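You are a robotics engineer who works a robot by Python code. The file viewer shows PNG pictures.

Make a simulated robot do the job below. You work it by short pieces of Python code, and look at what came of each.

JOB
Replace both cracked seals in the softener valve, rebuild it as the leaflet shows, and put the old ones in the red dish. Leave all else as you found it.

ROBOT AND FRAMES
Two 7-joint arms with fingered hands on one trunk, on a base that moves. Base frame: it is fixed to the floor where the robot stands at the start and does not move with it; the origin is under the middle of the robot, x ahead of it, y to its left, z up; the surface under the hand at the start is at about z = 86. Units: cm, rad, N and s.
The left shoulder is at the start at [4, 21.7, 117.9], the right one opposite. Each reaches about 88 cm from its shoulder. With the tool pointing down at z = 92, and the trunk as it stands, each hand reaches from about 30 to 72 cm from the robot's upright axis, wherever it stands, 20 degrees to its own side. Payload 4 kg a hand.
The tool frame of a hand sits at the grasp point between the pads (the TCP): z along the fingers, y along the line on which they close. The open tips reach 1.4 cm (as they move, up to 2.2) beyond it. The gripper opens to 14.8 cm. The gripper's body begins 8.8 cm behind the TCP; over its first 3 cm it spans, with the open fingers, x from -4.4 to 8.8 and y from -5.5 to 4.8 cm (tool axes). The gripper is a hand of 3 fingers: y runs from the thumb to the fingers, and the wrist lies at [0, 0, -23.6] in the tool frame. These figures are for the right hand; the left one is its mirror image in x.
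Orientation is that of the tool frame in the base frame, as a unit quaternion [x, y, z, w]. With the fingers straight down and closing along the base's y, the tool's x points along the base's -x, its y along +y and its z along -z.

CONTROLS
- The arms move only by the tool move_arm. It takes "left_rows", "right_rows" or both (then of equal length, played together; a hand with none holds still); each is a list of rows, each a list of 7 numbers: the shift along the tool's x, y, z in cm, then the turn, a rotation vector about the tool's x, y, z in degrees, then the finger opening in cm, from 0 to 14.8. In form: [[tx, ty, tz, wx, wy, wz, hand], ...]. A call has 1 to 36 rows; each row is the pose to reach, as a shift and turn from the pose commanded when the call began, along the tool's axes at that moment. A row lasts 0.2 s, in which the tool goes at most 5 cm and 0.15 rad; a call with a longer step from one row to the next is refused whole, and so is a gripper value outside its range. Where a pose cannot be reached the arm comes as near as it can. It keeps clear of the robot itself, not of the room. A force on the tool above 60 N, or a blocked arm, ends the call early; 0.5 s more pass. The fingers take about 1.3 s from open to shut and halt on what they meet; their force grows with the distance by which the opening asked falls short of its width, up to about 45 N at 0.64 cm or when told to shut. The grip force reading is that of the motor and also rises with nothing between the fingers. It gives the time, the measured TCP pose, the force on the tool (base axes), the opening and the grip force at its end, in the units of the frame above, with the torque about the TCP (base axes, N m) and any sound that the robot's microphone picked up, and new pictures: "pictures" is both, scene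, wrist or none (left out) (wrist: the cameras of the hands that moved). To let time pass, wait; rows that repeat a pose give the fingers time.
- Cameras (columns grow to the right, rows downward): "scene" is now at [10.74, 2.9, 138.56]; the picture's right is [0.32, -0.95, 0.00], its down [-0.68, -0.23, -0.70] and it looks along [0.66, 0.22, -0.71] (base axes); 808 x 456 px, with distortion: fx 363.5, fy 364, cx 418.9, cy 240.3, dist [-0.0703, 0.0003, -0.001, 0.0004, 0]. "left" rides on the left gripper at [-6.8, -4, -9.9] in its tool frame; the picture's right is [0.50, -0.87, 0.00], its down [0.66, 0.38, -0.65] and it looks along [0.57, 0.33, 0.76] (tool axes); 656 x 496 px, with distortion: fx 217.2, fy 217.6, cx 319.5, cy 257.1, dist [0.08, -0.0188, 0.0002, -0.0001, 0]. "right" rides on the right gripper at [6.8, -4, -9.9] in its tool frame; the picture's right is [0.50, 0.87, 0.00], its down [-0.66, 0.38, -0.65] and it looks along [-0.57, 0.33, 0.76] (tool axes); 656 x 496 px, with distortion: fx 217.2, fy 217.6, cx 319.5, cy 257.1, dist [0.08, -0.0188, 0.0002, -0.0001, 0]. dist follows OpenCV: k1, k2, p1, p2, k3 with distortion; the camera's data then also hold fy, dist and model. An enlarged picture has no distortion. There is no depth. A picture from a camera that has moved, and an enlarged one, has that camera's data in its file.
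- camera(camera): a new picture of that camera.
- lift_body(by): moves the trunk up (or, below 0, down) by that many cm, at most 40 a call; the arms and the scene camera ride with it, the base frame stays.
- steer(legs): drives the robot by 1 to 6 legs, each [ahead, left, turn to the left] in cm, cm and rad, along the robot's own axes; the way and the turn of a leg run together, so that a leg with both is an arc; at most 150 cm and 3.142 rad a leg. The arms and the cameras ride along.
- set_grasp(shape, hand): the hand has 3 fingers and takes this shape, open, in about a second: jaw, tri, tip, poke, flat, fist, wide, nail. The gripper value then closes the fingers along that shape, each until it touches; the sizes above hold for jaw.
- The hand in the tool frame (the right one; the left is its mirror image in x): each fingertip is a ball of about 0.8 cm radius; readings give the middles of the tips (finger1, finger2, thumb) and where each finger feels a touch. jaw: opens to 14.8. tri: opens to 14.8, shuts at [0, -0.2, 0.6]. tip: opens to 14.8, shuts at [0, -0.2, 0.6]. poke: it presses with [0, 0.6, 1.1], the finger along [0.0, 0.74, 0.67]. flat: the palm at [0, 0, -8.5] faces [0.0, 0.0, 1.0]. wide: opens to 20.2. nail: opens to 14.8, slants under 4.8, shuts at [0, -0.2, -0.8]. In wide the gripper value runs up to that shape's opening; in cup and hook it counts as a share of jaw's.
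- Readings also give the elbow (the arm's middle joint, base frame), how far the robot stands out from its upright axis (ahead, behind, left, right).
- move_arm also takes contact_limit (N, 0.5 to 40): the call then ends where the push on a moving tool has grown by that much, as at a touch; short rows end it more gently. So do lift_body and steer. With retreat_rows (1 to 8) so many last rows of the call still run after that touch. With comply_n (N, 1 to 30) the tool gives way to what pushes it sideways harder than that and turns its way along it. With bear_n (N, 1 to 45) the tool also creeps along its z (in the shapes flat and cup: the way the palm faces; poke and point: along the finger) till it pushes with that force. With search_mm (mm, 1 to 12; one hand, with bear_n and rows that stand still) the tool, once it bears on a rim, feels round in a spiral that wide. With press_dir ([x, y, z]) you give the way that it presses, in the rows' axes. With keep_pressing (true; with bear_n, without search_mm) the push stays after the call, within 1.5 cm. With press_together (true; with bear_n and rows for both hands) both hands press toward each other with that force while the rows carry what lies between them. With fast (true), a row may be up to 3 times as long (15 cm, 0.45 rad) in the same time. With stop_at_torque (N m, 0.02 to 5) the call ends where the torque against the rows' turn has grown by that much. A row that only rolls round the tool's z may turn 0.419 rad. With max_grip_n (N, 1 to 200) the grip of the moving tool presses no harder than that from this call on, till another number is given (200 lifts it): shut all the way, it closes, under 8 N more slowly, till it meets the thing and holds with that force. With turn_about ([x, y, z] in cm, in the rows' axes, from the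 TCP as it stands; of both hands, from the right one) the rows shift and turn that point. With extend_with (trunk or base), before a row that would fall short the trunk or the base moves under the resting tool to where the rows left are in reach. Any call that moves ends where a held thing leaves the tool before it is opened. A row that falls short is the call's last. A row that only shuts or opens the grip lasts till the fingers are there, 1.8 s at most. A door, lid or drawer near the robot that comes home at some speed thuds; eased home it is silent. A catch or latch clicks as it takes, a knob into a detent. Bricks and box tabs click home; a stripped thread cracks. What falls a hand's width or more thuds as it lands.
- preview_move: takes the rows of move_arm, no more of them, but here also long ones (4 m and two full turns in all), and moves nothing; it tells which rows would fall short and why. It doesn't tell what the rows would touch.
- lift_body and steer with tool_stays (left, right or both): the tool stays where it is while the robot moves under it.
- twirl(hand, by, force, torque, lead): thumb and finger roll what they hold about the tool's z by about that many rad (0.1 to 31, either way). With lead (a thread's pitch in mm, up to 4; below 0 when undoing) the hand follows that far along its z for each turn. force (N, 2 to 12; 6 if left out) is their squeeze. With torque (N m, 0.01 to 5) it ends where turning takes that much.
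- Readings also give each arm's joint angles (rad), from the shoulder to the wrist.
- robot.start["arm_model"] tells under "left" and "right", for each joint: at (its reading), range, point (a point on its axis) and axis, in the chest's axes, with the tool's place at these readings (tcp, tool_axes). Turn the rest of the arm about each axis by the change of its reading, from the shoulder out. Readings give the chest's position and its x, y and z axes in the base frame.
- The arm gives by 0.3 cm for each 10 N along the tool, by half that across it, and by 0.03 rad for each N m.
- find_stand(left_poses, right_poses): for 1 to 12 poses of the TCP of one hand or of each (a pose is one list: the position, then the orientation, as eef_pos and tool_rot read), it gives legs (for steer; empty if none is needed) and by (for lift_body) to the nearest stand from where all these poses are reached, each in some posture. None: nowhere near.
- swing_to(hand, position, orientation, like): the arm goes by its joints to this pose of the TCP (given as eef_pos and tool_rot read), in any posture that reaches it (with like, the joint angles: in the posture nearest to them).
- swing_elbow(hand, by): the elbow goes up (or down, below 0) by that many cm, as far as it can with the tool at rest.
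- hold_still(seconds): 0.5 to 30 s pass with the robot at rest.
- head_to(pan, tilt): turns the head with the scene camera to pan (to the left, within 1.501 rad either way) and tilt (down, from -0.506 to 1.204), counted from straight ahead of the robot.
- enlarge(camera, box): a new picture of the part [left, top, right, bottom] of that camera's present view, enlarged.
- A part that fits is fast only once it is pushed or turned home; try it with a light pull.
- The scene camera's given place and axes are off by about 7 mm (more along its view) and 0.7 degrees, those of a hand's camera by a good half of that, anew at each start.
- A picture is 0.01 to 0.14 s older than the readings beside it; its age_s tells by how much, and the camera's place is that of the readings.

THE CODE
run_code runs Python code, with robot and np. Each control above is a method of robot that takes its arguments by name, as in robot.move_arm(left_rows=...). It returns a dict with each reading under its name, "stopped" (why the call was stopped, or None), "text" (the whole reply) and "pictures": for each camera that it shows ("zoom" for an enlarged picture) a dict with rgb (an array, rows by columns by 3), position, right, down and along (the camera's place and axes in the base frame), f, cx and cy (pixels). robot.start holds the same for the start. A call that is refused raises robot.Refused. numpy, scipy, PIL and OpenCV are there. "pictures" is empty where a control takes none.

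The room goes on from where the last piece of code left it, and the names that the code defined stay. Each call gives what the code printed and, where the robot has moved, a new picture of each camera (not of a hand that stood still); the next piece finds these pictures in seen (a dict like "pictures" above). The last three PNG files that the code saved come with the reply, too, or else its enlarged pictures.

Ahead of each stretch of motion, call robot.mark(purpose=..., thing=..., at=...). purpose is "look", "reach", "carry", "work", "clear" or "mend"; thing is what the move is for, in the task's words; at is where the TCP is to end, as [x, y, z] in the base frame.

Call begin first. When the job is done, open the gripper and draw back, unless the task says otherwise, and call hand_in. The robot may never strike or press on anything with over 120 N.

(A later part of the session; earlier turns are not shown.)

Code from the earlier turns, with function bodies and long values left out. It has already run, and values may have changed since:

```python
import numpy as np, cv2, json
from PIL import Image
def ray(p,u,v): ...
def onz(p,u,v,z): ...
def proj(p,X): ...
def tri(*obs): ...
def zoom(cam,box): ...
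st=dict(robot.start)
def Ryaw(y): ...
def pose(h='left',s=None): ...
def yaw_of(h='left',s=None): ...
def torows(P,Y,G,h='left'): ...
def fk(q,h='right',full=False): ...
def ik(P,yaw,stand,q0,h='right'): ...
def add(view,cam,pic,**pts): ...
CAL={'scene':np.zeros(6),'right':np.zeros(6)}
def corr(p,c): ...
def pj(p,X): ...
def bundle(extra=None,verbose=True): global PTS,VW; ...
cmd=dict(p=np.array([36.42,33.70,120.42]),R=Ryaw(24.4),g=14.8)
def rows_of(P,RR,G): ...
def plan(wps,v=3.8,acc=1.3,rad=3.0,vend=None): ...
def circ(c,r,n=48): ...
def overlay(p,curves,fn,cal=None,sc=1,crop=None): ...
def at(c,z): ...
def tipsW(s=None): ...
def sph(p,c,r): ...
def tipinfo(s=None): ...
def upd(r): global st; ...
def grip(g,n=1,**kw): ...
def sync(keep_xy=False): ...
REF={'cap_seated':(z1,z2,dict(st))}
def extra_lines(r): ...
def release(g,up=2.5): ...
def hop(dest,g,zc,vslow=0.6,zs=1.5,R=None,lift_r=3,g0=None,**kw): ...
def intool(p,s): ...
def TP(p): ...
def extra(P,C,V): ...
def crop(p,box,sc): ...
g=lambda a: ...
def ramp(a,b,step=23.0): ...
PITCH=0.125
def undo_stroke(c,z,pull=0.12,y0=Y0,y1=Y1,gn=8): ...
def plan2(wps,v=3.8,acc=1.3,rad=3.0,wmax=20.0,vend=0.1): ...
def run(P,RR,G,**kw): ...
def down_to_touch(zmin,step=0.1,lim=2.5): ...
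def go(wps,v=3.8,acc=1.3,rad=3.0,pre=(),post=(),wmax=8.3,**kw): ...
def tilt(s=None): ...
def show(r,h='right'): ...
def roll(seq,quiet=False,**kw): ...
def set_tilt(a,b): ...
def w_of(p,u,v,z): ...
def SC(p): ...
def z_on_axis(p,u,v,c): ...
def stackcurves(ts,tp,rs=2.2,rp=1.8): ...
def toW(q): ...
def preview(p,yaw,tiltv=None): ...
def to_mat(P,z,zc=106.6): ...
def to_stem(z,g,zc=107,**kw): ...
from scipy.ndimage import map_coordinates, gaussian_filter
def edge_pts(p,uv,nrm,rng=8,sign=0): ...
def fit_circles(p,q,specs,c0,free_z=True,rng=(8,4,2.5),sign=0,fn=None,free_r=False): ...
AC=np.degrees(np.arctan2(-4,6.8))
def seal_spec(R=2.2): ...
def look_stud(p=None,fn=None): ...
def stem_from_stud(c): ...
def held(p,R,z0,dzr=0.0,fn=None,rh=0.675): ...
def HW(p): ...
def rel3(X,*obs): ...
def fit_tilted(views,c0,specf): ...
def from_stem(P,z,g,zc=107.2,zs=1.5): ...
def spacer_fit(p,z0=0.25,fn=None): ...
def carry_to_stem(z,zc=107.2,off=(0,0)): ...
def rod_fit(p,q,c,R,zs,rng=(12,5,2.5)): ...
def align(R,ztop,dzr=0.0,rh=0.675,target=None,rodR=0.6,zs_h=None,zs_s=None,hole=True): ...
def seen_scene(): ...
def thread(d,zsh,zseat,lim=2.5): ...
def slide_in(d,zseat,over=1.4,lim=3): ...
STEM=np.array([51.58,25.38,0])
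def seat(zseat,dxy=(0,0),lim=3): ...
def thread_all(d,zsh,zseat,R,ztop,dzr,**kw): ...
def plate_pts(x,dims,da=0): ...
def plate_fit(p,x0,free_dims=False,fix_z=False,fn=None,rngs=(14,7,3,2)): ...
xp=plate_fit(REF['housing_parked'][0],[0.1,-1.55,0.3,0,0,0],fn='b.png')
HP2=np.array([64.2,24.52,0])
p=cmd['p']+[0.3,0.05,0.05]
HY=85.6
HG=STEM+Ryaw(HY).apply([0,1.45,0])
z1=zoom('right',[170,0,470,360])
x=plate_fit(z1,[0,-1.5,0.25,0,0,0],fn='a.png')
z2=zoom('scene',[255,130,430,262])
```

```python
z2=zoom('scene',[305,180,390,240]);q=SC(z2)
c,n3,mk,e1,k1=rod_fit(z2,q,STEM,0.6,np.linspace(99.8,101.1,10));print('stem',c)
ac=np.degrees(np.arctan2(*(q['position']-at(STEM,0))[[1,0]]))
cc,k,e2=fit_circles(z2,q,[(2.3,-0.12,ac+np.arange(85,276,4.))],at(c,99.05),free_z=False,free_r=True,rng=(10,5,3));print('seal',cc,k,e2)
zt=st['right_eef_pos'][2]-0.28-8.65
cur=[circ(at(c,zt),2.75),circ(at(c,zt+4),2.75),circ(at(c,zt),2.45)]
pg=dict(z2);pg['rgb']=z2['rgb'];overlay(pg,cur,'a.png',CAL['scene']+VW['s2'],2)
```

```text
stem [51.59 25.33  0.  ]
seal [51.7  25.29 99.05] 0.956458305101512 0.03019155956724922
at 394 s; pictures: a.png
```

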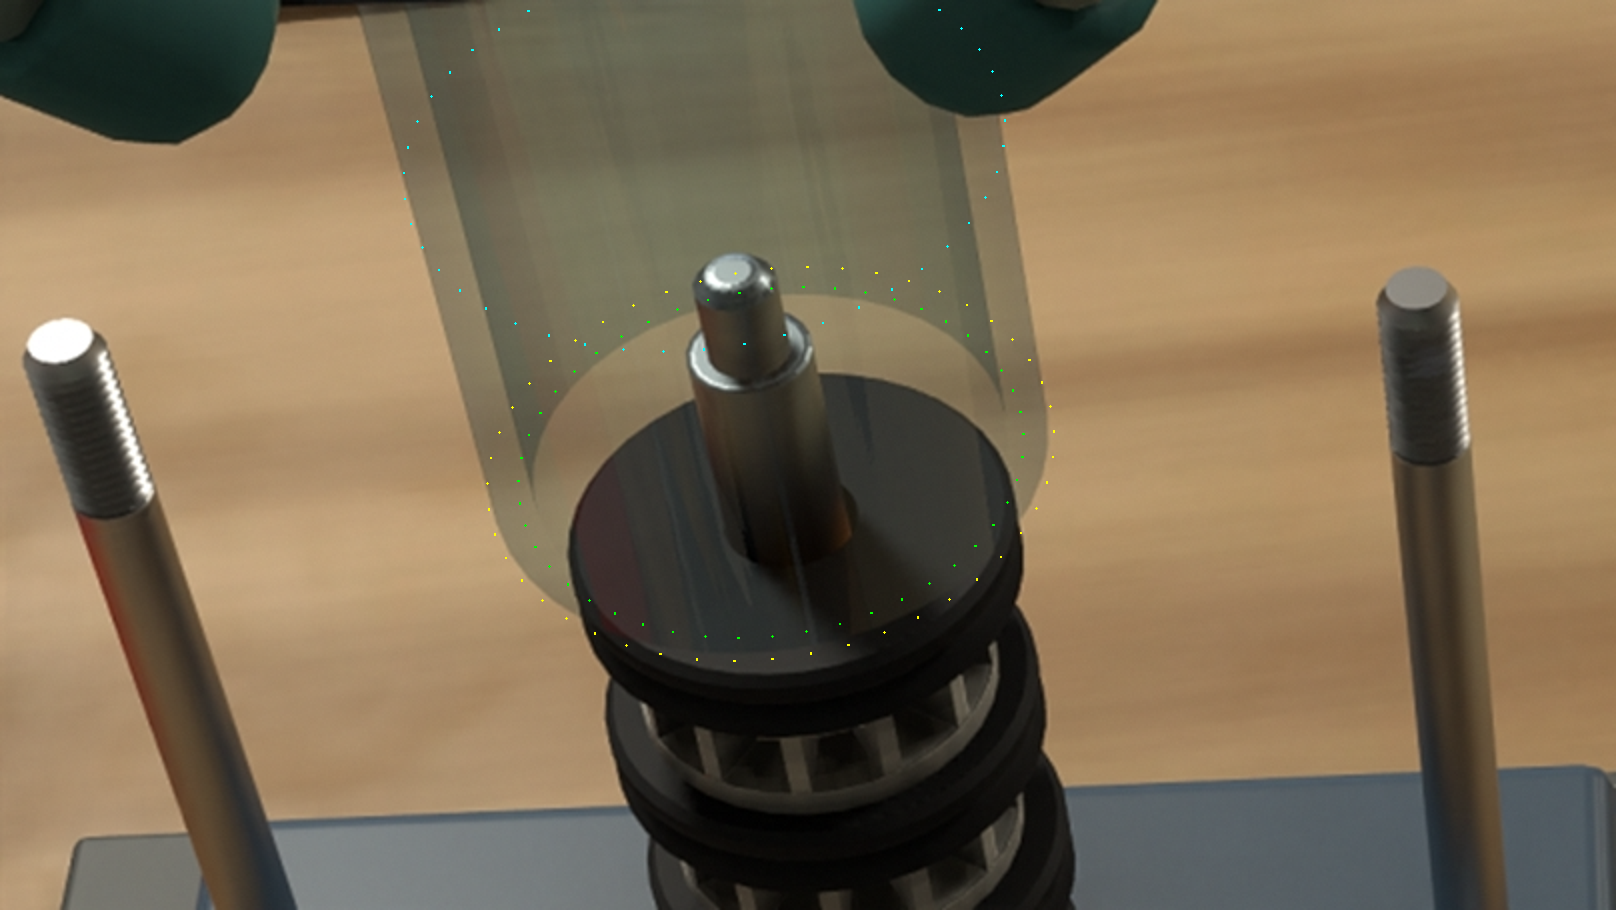

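```python
P=at(cmd['p']+[-0.02,-0.04,0],0)
r=go([dict(p=at(P,107.3),v=0.3,r=0),dict(p=at(P,103.4),v=0.45,r=0),dict(p=at(P,103.0),v=0.2)],contact_limit=3)
if r['stopped']: sync(True)
tipinfo()
z1=zoom('right',[170,0,470,360]);x=plate_fit(z1,[0,-1.5,0.25,0,0,0]);z3=zoom('right',[335,85,395,140]);z2=zoom('scene',[270,160,420,262])
```

```text
stopped: None | t 398.0 | pos [50.2, 25.62, 103.12] | yaw 85.4 tilt [-0.25 -0.07] | F [0.8, -0.7, -1.7] | M [0.02, 0.0, 0.02] | w 6.92 | gf 9.1
   rows 17 cmd [ 50.11  25.45 103.  ] d [0.09 0.17 0.12] meanF None j7 1.051
   tips [[3.08, 1.89, 0.59], [-3.23, 1.9, 0.51], [0.0, -4.74, 0.65]] centre tool [-0.08 -0.67] dia 6.54 world [ 50.87  25.64 102.53] {'right_touch': [[3.12, 1.36, 0.42], [-3.2, 1.34, 0.48], [0.05, -4.32, 0.61]]}
   plate in tool [-0.04 -1.51  0.29] rot [-0.81 -0.24  0.15] dims  res 0.3
at 398 s; pictures: scene, right, 399_zoom.png, 400_zoom.png, 401_zoom.png
```

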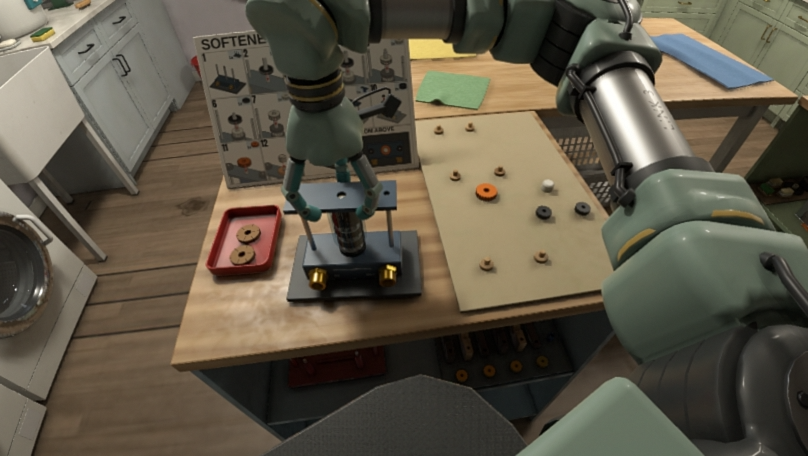

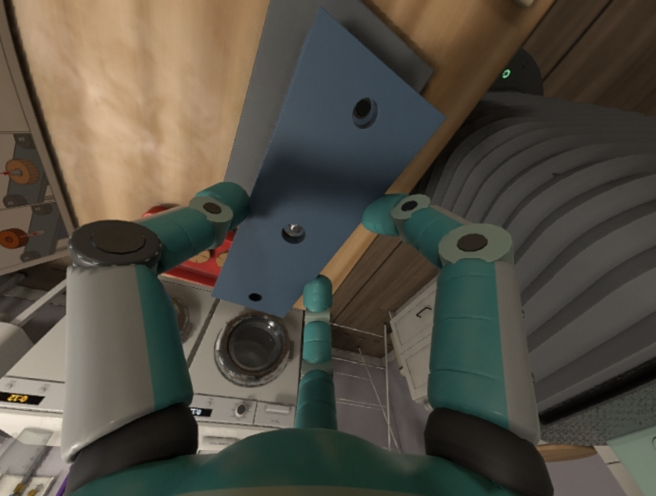

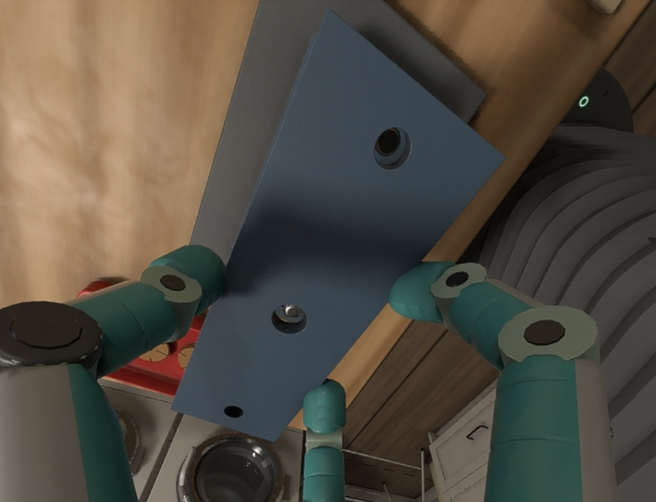

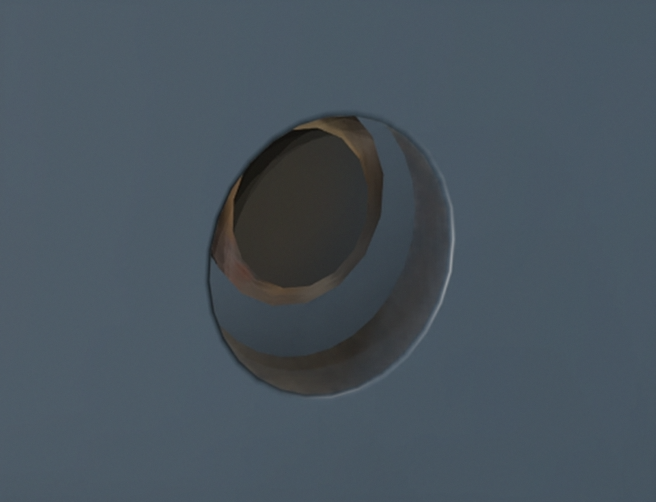

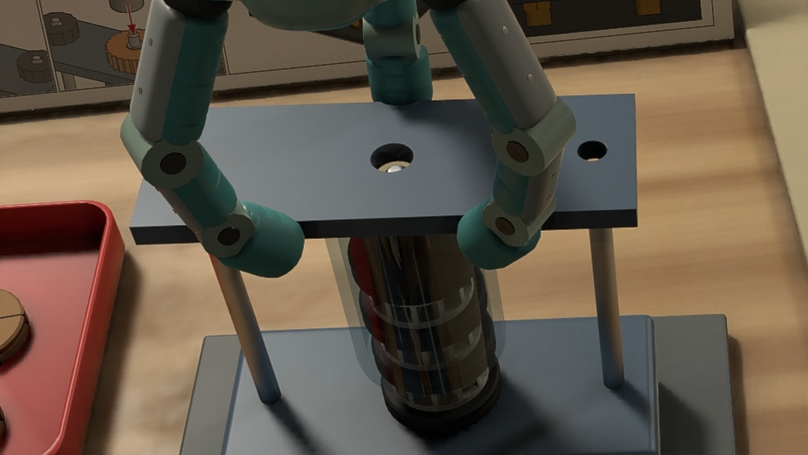

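```python
Rw=pose('right')[1]
a=onz(TP(z3),300,208,103.06-101.78)-onz(TP(z3),331,256,0.29);print('stud - hole',Rw.apply(a))
z4=zoom('right',[270,210,316,250])
b=onz(TP(z1),290,312,103.06-102.40)-onz(TP(z1),289.5,318,0.29);print('stem - hole',Rw.apply(b))
d,e=rel3(at(STEM,102.4),(HW(z1),(289.5,318),(290.5,312)),(SC(z2),(392,158),(394,170)));print(d,e)
```

```text
stud - hole [ 0.   -0.04 -0.99]
stem - hole [ 0.02 -0.02 -0.37]
[-0.02  0.02 -0.49] [ 0.25 -0.3  -0.27 -0.15]
at 398 s; pictures: 403_zoom.png
```

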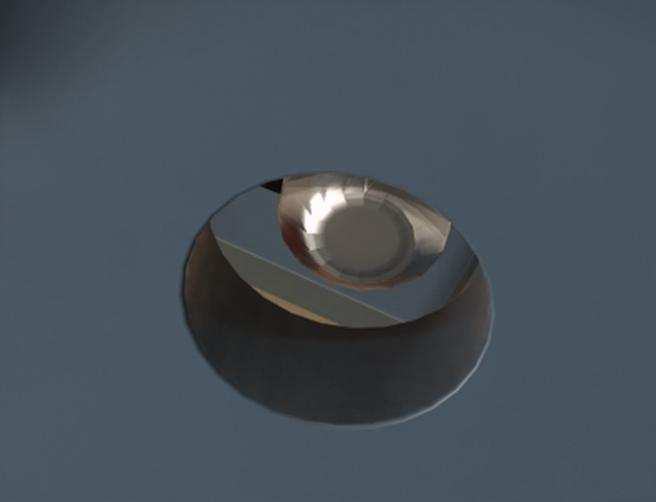

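```python
P=at(cmd['p'],0)
r=go([dict(p=at(P,102.0),v=0.2,r=0),dict(p=at(P,100.7),v=0.35,r=0),dict(p=at(P,99.8),v=0.12)],contact_limit=4)
if r['stopped']: sync(True)
tipinfo()
z1=zoom('right',[170,0,470,360]);x=plate_fit(z1,[0,-1.5,0.25,0,0,0]);z2=zoom('scene',[270,165,420,265])
```

```text
stopped: stopped in row 17 (right hand): the forc | t 402.0 | pos [50.11, 25.46, 100.28] | yaw 85.4 tilt [-0.25 -0.07] | F [-1.2, -0.2, 0.1] | M [-0.01, -0.04, 0.06] | w 6.92 | gf 8.9
   rows 17 cmd [50.11 25.45 99.8 ] d [-0.    0.01  0.48] meanF None j7 1.082
   >> ["stopped in row 17 (right hand): the force on the tool changed by as much as was asked; the commanded pose now lies on the row's line, as far along as the tool got"]
   tips [[3.08, 1.89, 0.59], [-3.23, 1.9, 0.51], [0.0, -4.74, 0.65]] centre tool [-0.08 -0.67] dia 6.54 world [50.78 25.48 99.69] {'right_touch': [[3.11, 1.29, 0.52], [-3.24, 1.27, 0.48], [0.02, -4.35, 0.51]]}
   plate in tool [-0.04 -1.5   0.26] rot [ 0.18 -0.2   0.14] dims  res 0.28
at 402 s; pictures: scene, right, 405_zoom.png, 406_zoom.png
```

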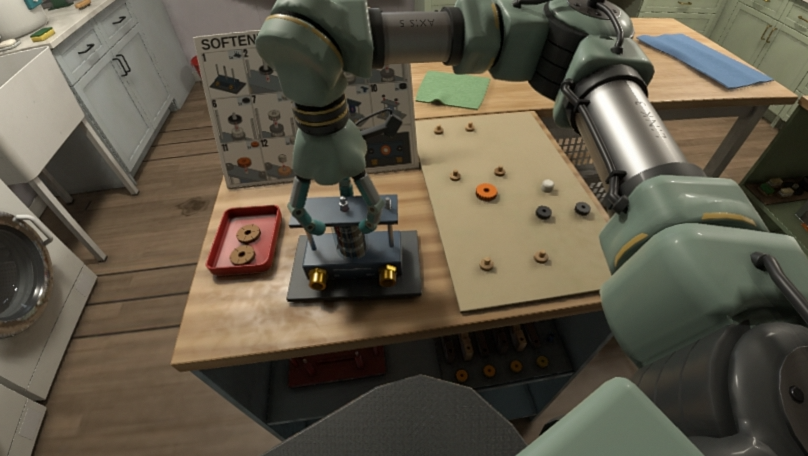

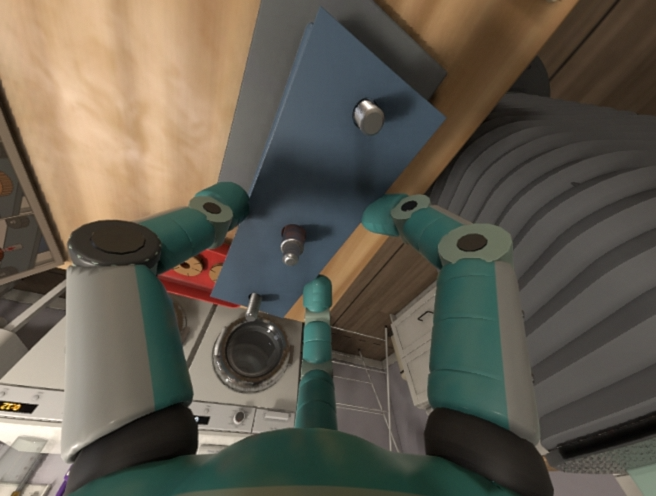

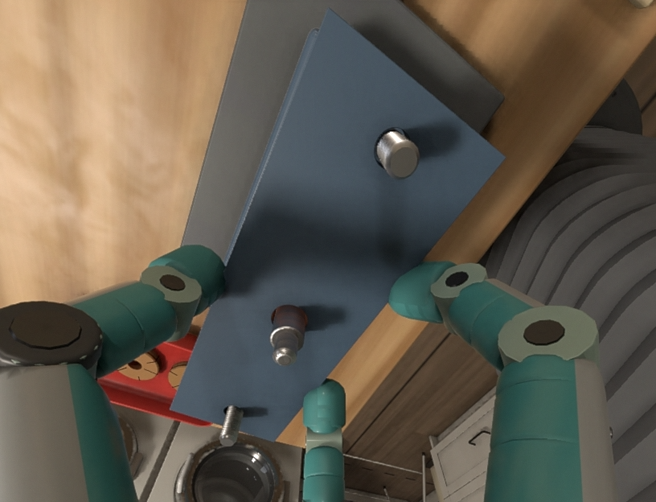

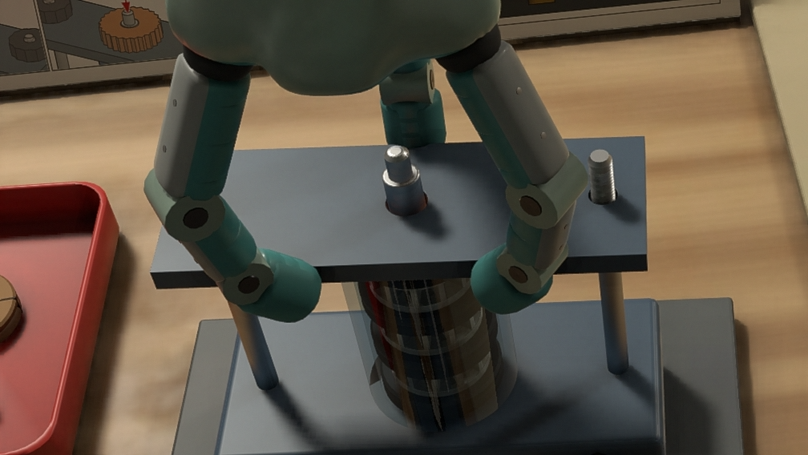

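```python
robot.mark(purpose="clear",thing="housing",at=list(at(cmd['p'],106)))
cmd['g']=6.9
r=run([cmd['p']]*2,None,[8.0,9.6],quiet=True)
PN=np.array([58.45,-11.13,0])
robot.mark(purpose="reach",thing="left nut",at=list(at(PN,88.4)))
r=go([dict(p=at(cmd['p'],103.5),r=0,v=2.2),dict(p=at(cmd['p'],107),r=2.5,yaw=88),dict(p=(54,10,107),yaw=136,g=6,r=5),dict(p=at(PN,97),yaw=198,g=4.2,r=5),dict(p=at(PN,90.2),yaw=206,r=0),dict(p=at(PN,88.7),v=0.5)])
za=zoom('right',[235,160,405,320]);z2=zoom('scene',[280,175,410,265])
def nut_fit(p,z0,fn=None):
    return fit_circles(p,TP(p),[(1.47,0,AC+np.r_[np.arange(95,160,2.),np.arange(200,266,2.)]),(1.47,1.15,AC+np.arange(-40,41,2.))],[0,0,z0],free_z=False,rng=(14,6,4),sign=1,fn=fn)
print(nut_fit(za,88.7-87.9,'a.png'))
```

```text
stopped: None | t 409.5 | pos [58.23, -11.14, 88.72] | yaw -154.2 tilt [-0.11 -0.03] | F [0.2, -0.4, 0.1] | M [0.0, 0.02, -0.01] | w 4.16 | gf 0.1
   rows 24 cmd [ 58.45 -11.13  88.7 ] d [-0.22 -0.01  0.02] meanF None j7 -1.784
(array([-0.07,  0.2 ,  0.8 ]), 1.0, 1.9593630961751671)
at 410 s; pictures: scene, right, a.png
```

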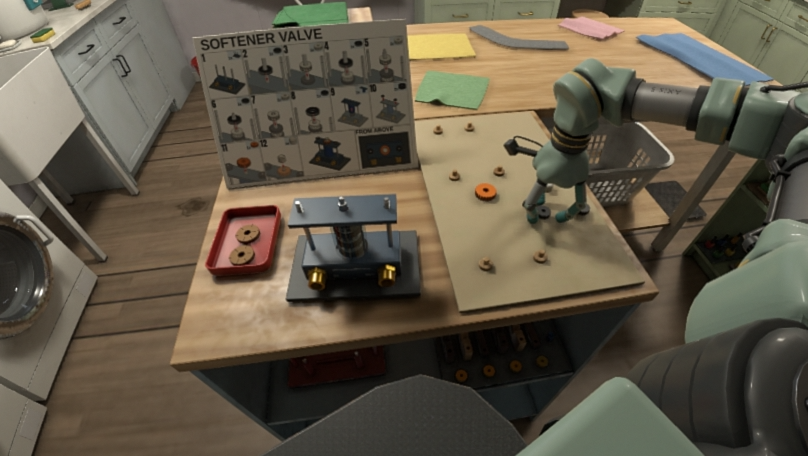

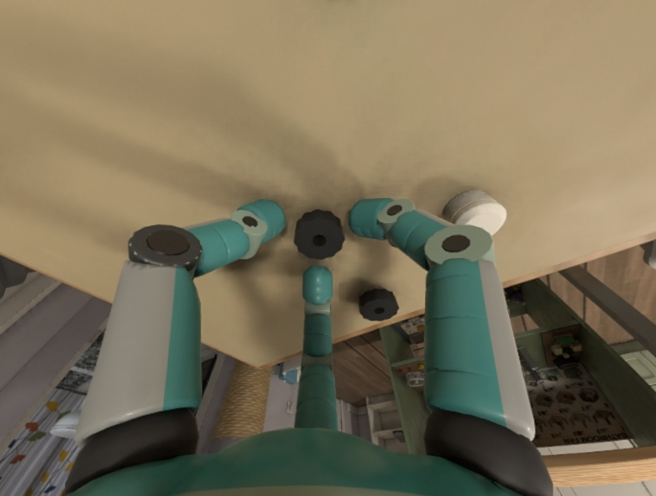

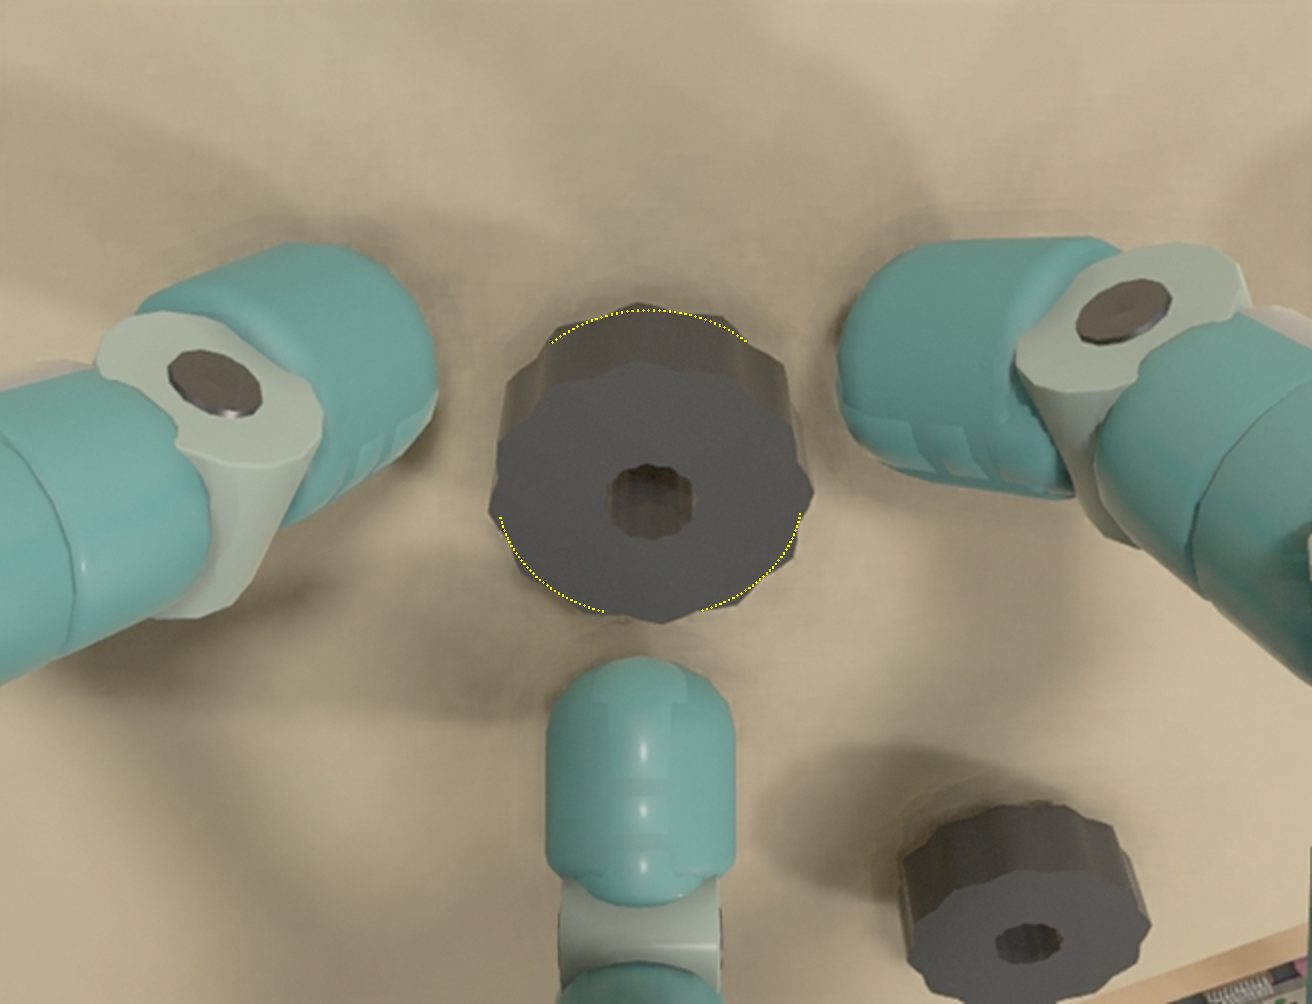

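```python
p=cmd['p']+Ryaw(206).apply([0,0.12,0])+[0,0,-0.33]
r=run([(cmd['p']+p)/2,p,p,p],None,[4.0,3.7,0,0],max_grip_n=10);tipinfo()
NL=np.array([52.07,31.77,0]);NR=np.array([51.11,18.96,0])
def carry_to(T,z,zc=107.2):
    return go([dict(p=cmd['p']+[0,0,2.0],v=1.0,r=0),dict(p=at(cmd['p'],zc),r=7),dict(p=at(T,zc),r=2.0),dict(p=at(T,z+0.6),v=1.2,r=0),dict(p=at(T,z),v=0.25)])
if 2.0<r['right_grip_width']<3.1 and r['right_grip_force']>3:
    robot.mark(purpose="carry",thing="left nut",at=list(at(NL,102.1)))
    r=carry_to(NL,104.0);tipinfo()
    z1=zoom('right',[240,160,420,330]);Image.fromarray(g(z1['rgb'])).save('a.png');z2=zoom('scene',[265,170,345,230]);Image.fromarray(g(z2['rgb'])).save('b.png')
```

```text
stopped: None | t 411.6 | pos [58.35, -11.29, 88.31] | yaw -154.2 tilt [-0.11 -0.03] | F [0.9, 0.0, 0.5] | M [0.0, -0.03, -0.01] | w 2.48 | gf 9.5
   rows 4 cmd [ 58.5  -11.24  88.37] d [-0.15 -0.05 -0.06] meanF [0.61, 0.19, 1.49] j7 -1.785
   tips [[1.77, 1.17, 0.55], [-1.61, 0.95, 0.52], [0.03, -1.93, 0.5]] centre tool [0.15 0.04] dia 2.35 world [ 58.5  -11.27  87.79] {'right_touch': [[1.54, 0.77, 0.7], [-1.24, 0.71, 0.45], [0.1, -1.43, 0.62]]}
stopped: None | t 417.6 | pos [52.03, 31.88, 103.84] | yaw -154.2 tilt [-0.11 -0.03] | F [-0.2, 0.9, 0.3] | M [-0.03, -0.01, 0.02] | w 2.33 | gf 9.7
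   rows 24 cmd [ 52.07  31.77 104.  ] d [-0.04  0.11 -0.16] meanF None j7 -1.073
   tips [[1.78, 0.98, 0.57], [-1.62, 0.91, 0.53], [0.05, -2.0, 0.6]] centre tool [ 0.1  -0.04] dia 2.33 world [ 52.1   31.96 103.27] {'right_touch': [[1.51, 0.66, 0.59], [-1.09, 0.7, 0.48], [0.16, -1.39, 0.64]]}
at 418 s; pictures: scene, right, a.png, b.png
```

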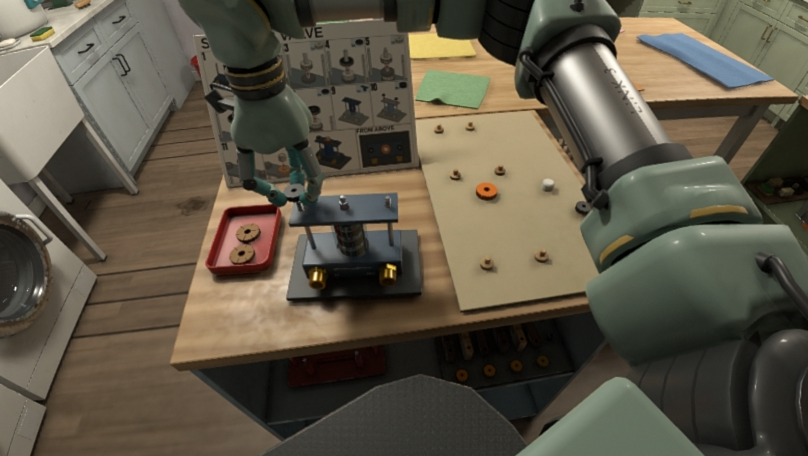

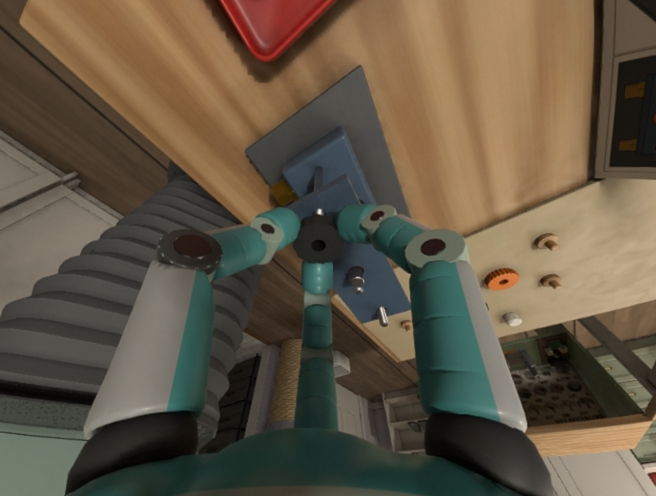

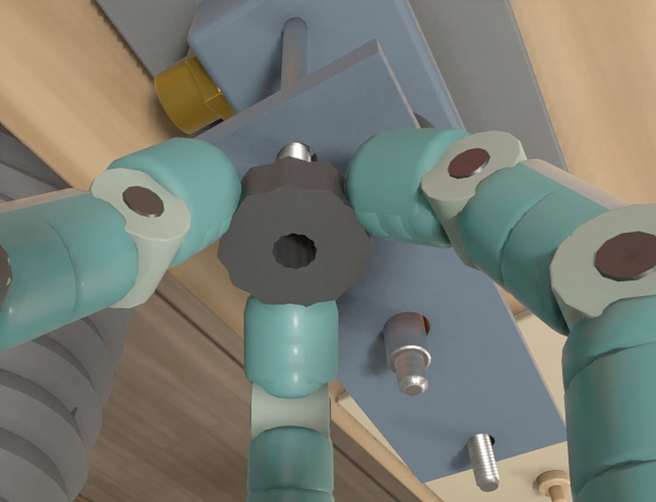

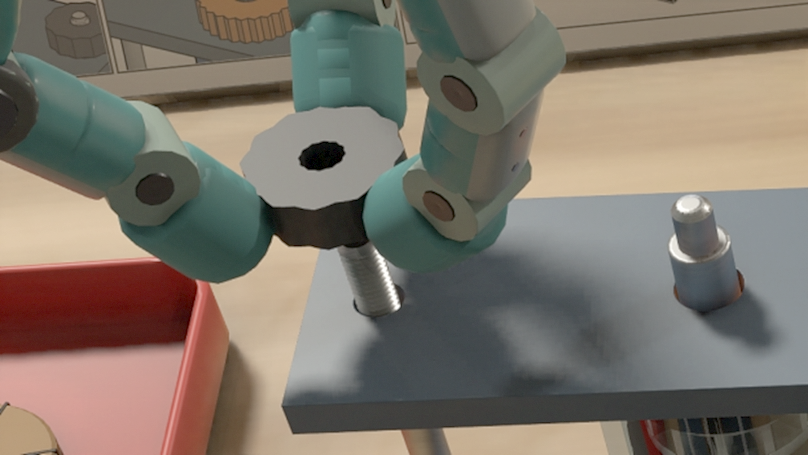

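```python
def align2(T,ztop,zs_h,zs_s,R=1.48,rh=0.42,rodR=0.4,dzr=0.0,hole=True):
    pp,_=pose('right');zt=pp[2]-ztop;out=[];ims=[]
    for cam in ('right','scene'):
        if cam=='right': p=zoom('right',[268,185,372,270]);q=HW(p);zs=zs_h
        else:
            u,v=proj(corr(seen_scene(),CAL['scene']),at(T,zt-1.4));p=zoom('scene',[u-34,v-24,u+34,v+24]);q=SC(p);zs=zs_s
        c,n3,mk,e1,k1=rod_fit(p,q,T,rodR,zs,rng=(12,5,2.5))
        ac=np.degrees(np.arctan2(*(q['position']-at(T,0))[[1,0]]))
        arcs=ac+(np.r_[np.arange(98,160,2.),np.arange(200,263,2.)] if cam=='right' else np.r_[np.arange(95,155,2.),np.arange(205,266,2.)])
        spec=[(R,-dzr,arcs[::3] if hole else arcs)]+([(rh,0,np.arange(0,360,5.))] if hole else [])
        cc,k,e2=fit_circles(p,q,spec,at(pp+(c-at(T,0)),zt),free_z=False,free_r=True,rng=(14,7,4))
        h=(cc-q['position'])*[1,1,0];nn=np.array([-h[1],h[0],0])/np.linalg.norm(h)
        out.append((nn[:2],float(nn@(c-cc))));print('  ',cam,'lateral',round(out[-1][1],3),'fit',round(e1,2),round(k1,2),round(e2,2),round(k,3),'full',(c-cc)[:2])
        pg=dict(p);pg.update({a:q[a] for a in ('position','right','down','along')});pg['rgb']=g(p['rgb'])
        overlay(pg,[np.vstack([cc+np.c_[k*r_*np.cos(np.radians(a)),k*r_*np.sin(np.radians(a)),dz+0*a] for r_,dz,a in spec]),mk],'t.png',None,1);ims.append(np.array(Image.open('t.png')))
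    import os;os.remove('t.png')
    H=min(i.shape[0] for i in ims);Image.fromarray(np.hstack([i[:H] for i in ims])).save('a.png')
    d=np.linalg.solve(np.array([o[0] for o in out]),[o[1] for o in out]);print('   rod - hole',np.round(d,3));return np.r_[d,0]
d=align2(NL,0.35,np.linspace(100.05,100.3,8),np.linspace(100.2,100.9,10))
```

```text
right lateral -0.042 fit 0.36 1.04 0.8 1.048 full [0.02 0.11]
   scene lateral -0.111 fit 1.36 1.01 2.1 1.172 full [ 0.33 -0.02]
   rod - hole [-0.17 -0.17]
at 418 s; pictures: a.png
```

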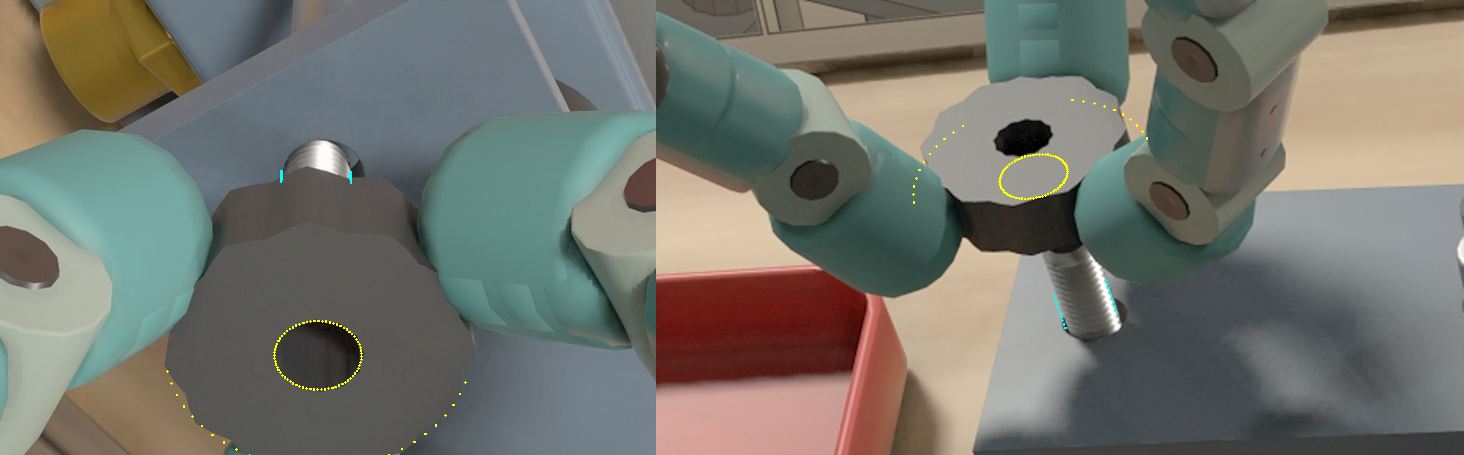

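```python
from scipy import ndimage as ndi
def dark_blob(p,uv,win=55,rad=14):
    im=gaussian_filter(np.array(p['rgb'],float).mean(2),1);Y,X=np.mgrid[:im.shape[0],:im.shape[1]]
    sc=gaussian_filter(im,rad*0.7)/(gaussian_filter(im,rad*2)+5);sc[np.hypot(X-uv[0],Y-uv[1])>win]=9
    v,u=np.unravel_index(np.argmin(sc),sc.shape);return u,v
def align2(T,ztop,zs_h,zs_s,R=1.48,rh=0.42,rodR=0.4,dzr=0.0,hole=True,dz_scene=0.35):
    pp,_=pose('right');zt=pp[2]-ztop;out=[];ims=[]
    for cam in ('right','scene'):
        if cam=='right': p=zoom('right',[268,175,372,275]);q=HW(p);zs=zs_h
        else:
            u,v=proj(corr(seen_scene(),CAL['scene']),at(T,zt-1.4));p=zoom('scene',[u-34,v-24,u+34,v+24]);q=SC(p);zs=zs_s
        c,n3,mk,e1,k1=rod_fit(p,q,T,rodR,zs,rng=(12,5,2.5))
        ac=np.degrees(np.arctan2(*(q['position']-at(T,0))[[1,0]]))
        arcs=ac+(np.r_[np.arange(98,160,2.),np.arange(200,263,2.)] if cam=='right' else np.r_[np.arange(95,155,2.),np.arange(205,266,2.)])
        spec=[(R,-dzr,arcs[::3] if hole else arcs)]+([(rh,0,np.arange(0,360,5.))] if hole else [])
        c0=at(pp+(c-at(T,0)),zt)
        if cam=='scene' and hole: c0=onz(q,*dark_blob(p,pj(q,c0+[0,0,dz_scene])),zt)
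        cc,k,e2=fit_circles(p,q,spec,c0,free_z=False,free_r=True,rng=(10,6,4))
        h=(cc-q['position'])*[1,1,0];nn=np.array([-h[1],h[0],0])/np.linalg.norm(h)
        out.append((nn[:2],float(nn@(c-cc))));print('  ',cam,'lateral',round(out[-1][1],3),'fit',round(e1,2),round(k1,2),round(e2,2),round(k,3),'full',(c-cc)[:2])
        pg=dict(p);pg.update({a:q[a] for a in ('position','right','down','along')});pg['rgb']=g(p['rgb'])
        overlay(pg,[np.vstack([cc+np.c_[k*r_*np.cos(np.radians(a)),k*r_*np.sin(np.radians(a)),dz+0*a] for r_,dz,a in spec]),mk],'t.png',None,1);ims.append(np.array(Image.open('t.png')))
    import os;os.remove('t.png')
    H=min(i.shape[0] for i in ims);Image.fromarray(np.hstack([i[:H] for i in ims])).save('a.png')
    d=np.linalg.solve(np.array([o[0] for o in out]),[o[1] for o in out]);print('   rod - hole',np.round(d,3));return np.r_[d,0]
d=align2(NL,0.3,np.linspace(99.9,100.15,8),np.linspace(100.3,101.2,12))
```

```text
right lateral -0.039 fit 0.5 1.03 0.65 1.041 full [0.   0.07]
   scene lateral -0.096 fit 0.67 0.95 0.59 0.973 full [-0.52 -0.26]
   rod - hole [-0.15 -0.14]
at 418 s; pictures: a.png
```

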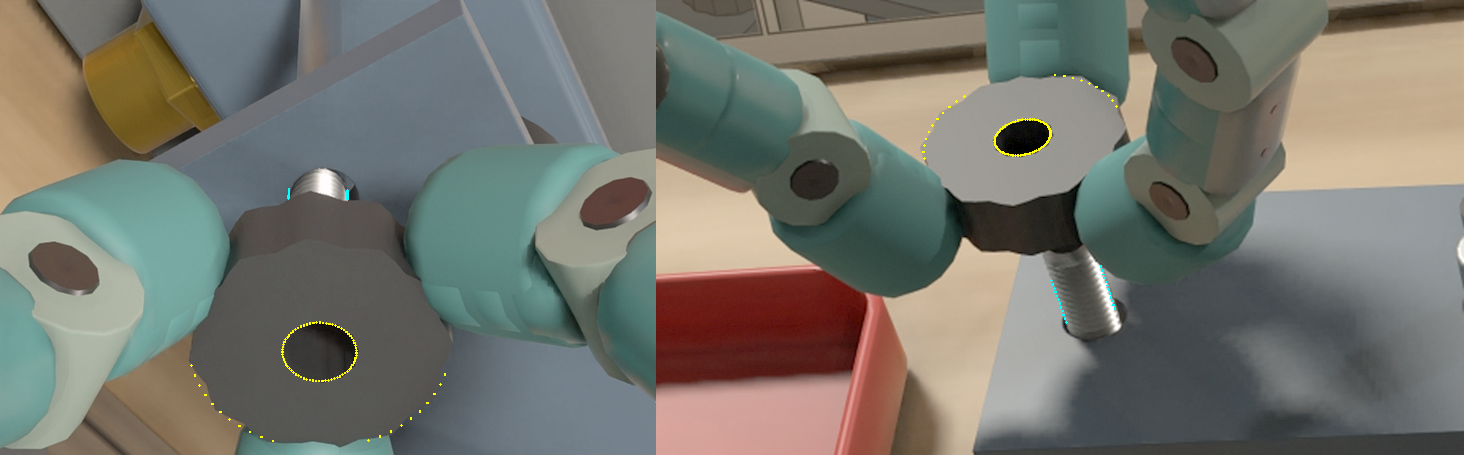

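```python
P=at(cmd['p']+[-0.11,-0.14,0],0)
r=go([dict(p=at(P,103.8),v=0.15,r=0.1),dict(p=at(P,102.9),v=0.15,r=0),dict(p=at(P,101.7),v=0.18)],contact_limit=2.5)
if r['stopped']: sync(True)
tipinfo()
z1=zoom('right',[268,175,372,275]);Image.fromarray(g(z1['rgb'])).save('a.png');z2=zoom('scene',[265,178,335,228]);Image.fromarray(g(z2['rgb'])).save('b.png')
```

```text
stopped: stopped in row 15 (right hand): the forc | t 421.1 | pos [51.93, 31.64, 102.06] | yaw -154.2 tilt [-0.11 -0.03] | F [1.5, 2.1, -1.4] | M [0.03, -0.01, -0.01] | w 2.41 | gf 9.6
   rows 15 cmd [ 51.96  31.63 101.7 ] d [-0.03  0.01  0.36] meanF None j7 -1.042
   >> ["stopped in row 15 (right hand): the force on the tool changed by as much as was asked; the commanded pose now lies on the row's line, as far along as the tool got"]
   tips [[1.78, 0.98, 0.57], [-1.62, 0.91, 0.53], [0.05, -2.0, 0.6]] centre tool [ 0.1  -0.04] dia 2.33 world [ 52.    31.72 101.49] {'right_touch': [[1.56, 0.68, 0.55], [-1.09, 0.64, 0.54], [0.07, -1.48, 0.61]]}
at 421 s; pictures: scene, right, a.png, b.png
```

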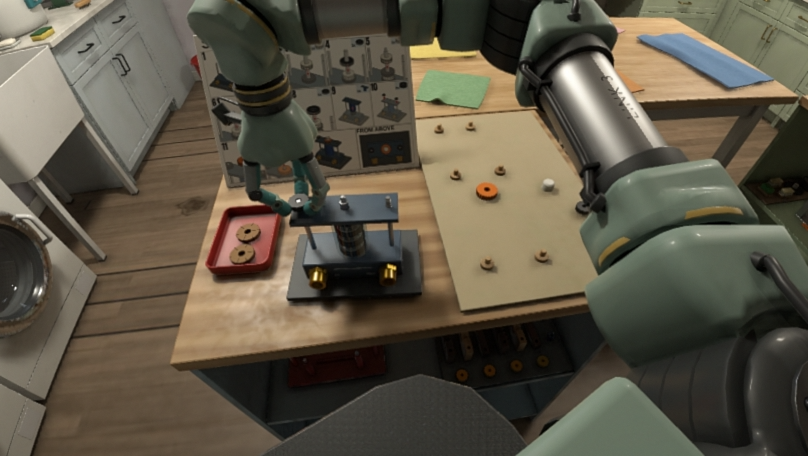

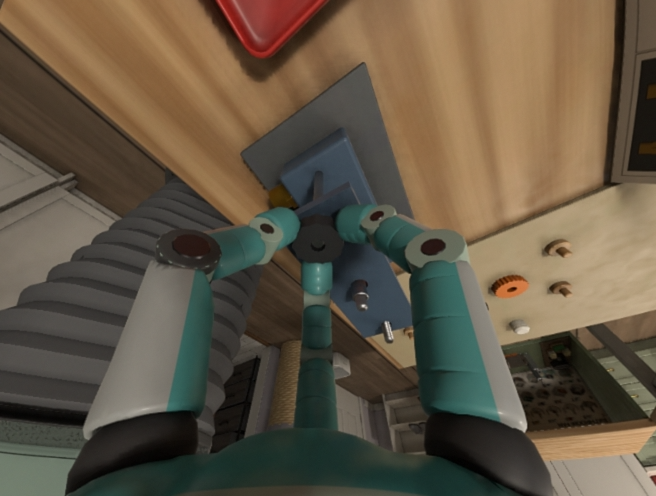

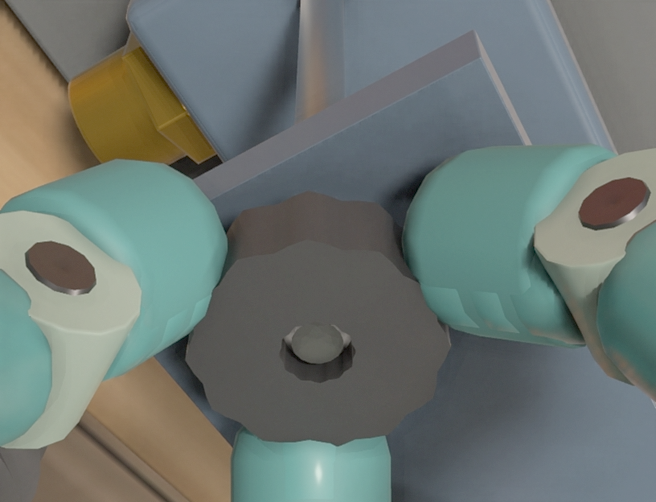

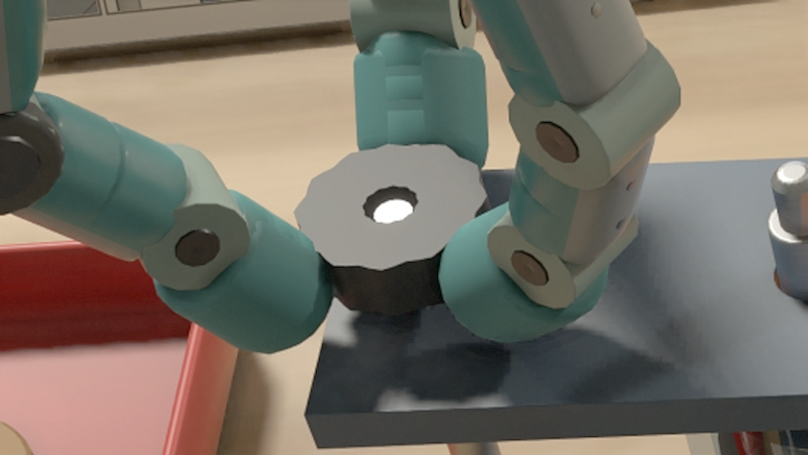

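```python
def do_stroke(c,z,y0,y1,gn=8,off=(0,0),regrip=True,step=23.,tq=None,press=0.04):
    seq=[];p0=cmd['p']
    if regrip:
        seq.append((p0,cmd['yaw'],3.6));ys=ramp(cmd['yaw'],y0)
        seq+=[(p0+(at(c,z)-p0)*(i+1)/len(ys),y,3.6) for i,y in enumerate(ys)]
        seq.append((at(c,z),y0,0))
    ys=ramp(y0,y1,step);fall=PITCH*(y0-y1)/360
    turn=[(at(c-Ryaw(y).apply([off[0],off[1],0]),z-(fall+press)*(y0-y)/(y0-y1)),y,0) for y in ys]
    if tq is None:
        seq+=turn;seq+=[seq[-1]]*min(1,36-len(seq));r=roll(seq,max_grip_n=gn)
    else:
        if seq: roll(seq,max_grip_n=gn,quiet=True)
        r=roll(turn,stop_at_torque=tq,max_grip_n=gn)
        if r['stopped']:
            ym=yaw_of('right')[2];ym+=360*np.round(((y0+y1)/2-ym)/360)
            cmd.update(yaw=float(ym),R=Ryaw(ym));cmd['p'][2]=z-fall*(y0-ym)/(y0-y1)-press
    return r,z-fall
def nut_look():
    zc=zoom('right',[285,205,355,275]);Image.fromarray(g(zc['rgb'])).save('a.png');return zc
CL=at(cmd['p']+Ryaw(206).apply([0.1,-0.04,0])+[0.02,0.03,0],0);print(CL)
robot.mark(purpose="work",thing="left nut",at=list(at(CL,101.65)))
try:
    r,zn=do_stroke(CL,cmd['p'][2]-0.02,206.,-14.,gn=9,off=(0.1,-0.04),regrip=False)
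except robot.Refused as e:
    print(e);r,zn=do_stroke(CL-Ryaw(96).apply([0.05,-0.02,0])*0,cmd['p'][2]-0.02,206.,-14.,gn=9,regrip=False)
tipinfo();zc=nut_look()
```

```text
[52.05 31.74  0.  ]
stopped: None | t 423.7 | pos [52.23, 31.74, 101.96] | yaw -14.1 tilt [0. 0.] | F [0.5, 0.1, 0.3] | M [0.04, 0.01, 0.04] | w 2.47 | gf 9.2
   rows 12 cmd [ 52.16  31.75 101.92] d [ 0.07 -0.01  0.04] meanF None j7 2.524
   tips [[1.78, 0.98, 0.57], [-1.71, 0.79, 0.5], [0.05, -2.0, 0.6]] centre tool [ 0.08 -0.03] dia 2.34 world [ 52.14  31.73 101.4 ] {'right_touch': [[1.41, 0.66, 0.62], [-1.18, 0.56, 0.51], [0.13, -1.5, 0.54]]}
at 424 s; pictures: scene, right, a.png
```

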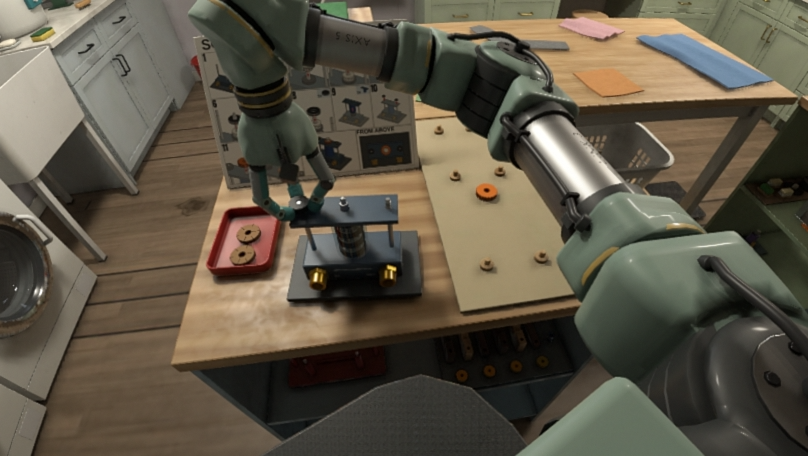

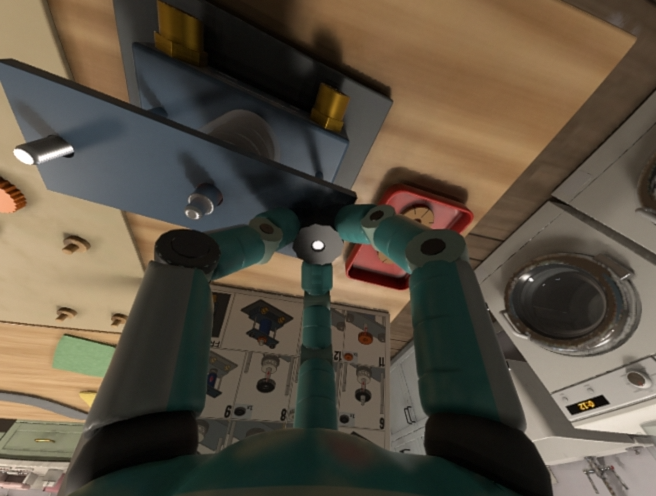

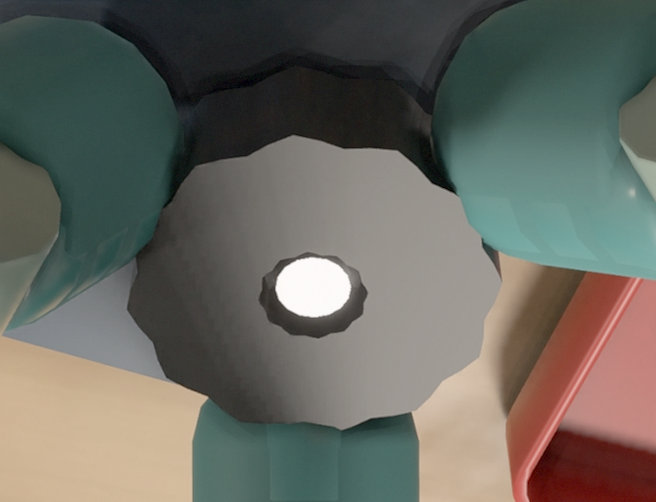

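```python
CL=np.array([52.05,31.76,0]);zn=102.06
for i in range(3):
    r,zn=do_stroke(CL,zn,306.,-14.,gn=8)
    if r['stopped'] or abs(r['right_moment'][2])>0.1: break
tipinfo();zc=nut_look();Image.fromarray(g(REF['nutL_open'][0]['rgb'])).save('b.png')
```

```text
stopped: None | t 432.4 | pos [52.04, 31.83, 101.86] | yaw -14.3 tilt [-0.13 -0.1 ] | F [-0.7, 0.4, -0.2] | M [0.03, -0.03, 0.01] | w 2.47 | gf 5.8
   rows 35 cmd [ 52.05  31.76 101.91] d [-0.01  0.07 -0.05] meanF None j7 2.543
stopped: None | t 441.5 | pos [52.06, 31.91, 101.65] | yaw -14.1 tilt [-0.11  0.01] | F [-1.1, 2.7, -0.1] | M [0.04, 0.04, 0.03] | w 2.36 | gf 7.7
   rows 35 cmd [ 52.05  31.76 101.8 ] d [ 0.01  0.15 -0.15] meanF None j7 2.562
stopped: None | t 450.5 | pos [52.09, 31.67, 101.61] | yaw -14.5 tilt [-0.14 -0.21] | F [-2.2, -1.8, 0.0] | M [0.01, 0.01, 0.05] | w 2.58 | gf 8.5
   rows 35 cmd [ 52.05  31.76 101.69] d [ 0.04 -0.09 -0.08] meanF None j7 2.573
   tips [[1.81, 1.02, 0.51], [-1.86, 1.04, 0.44], [-0.01, -1.99, 0.64]] centre tool [-0.03  0.08] dia 2.54 world [ 52.14  31.74 101.08] {'right_touch': [[1.37, 0.71, 0.59], [-1.26, 0.98, 0.49], [-0.08, -1.21, 0.64]]}
at 450 s; pictures: scene, a.png, b.png
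```

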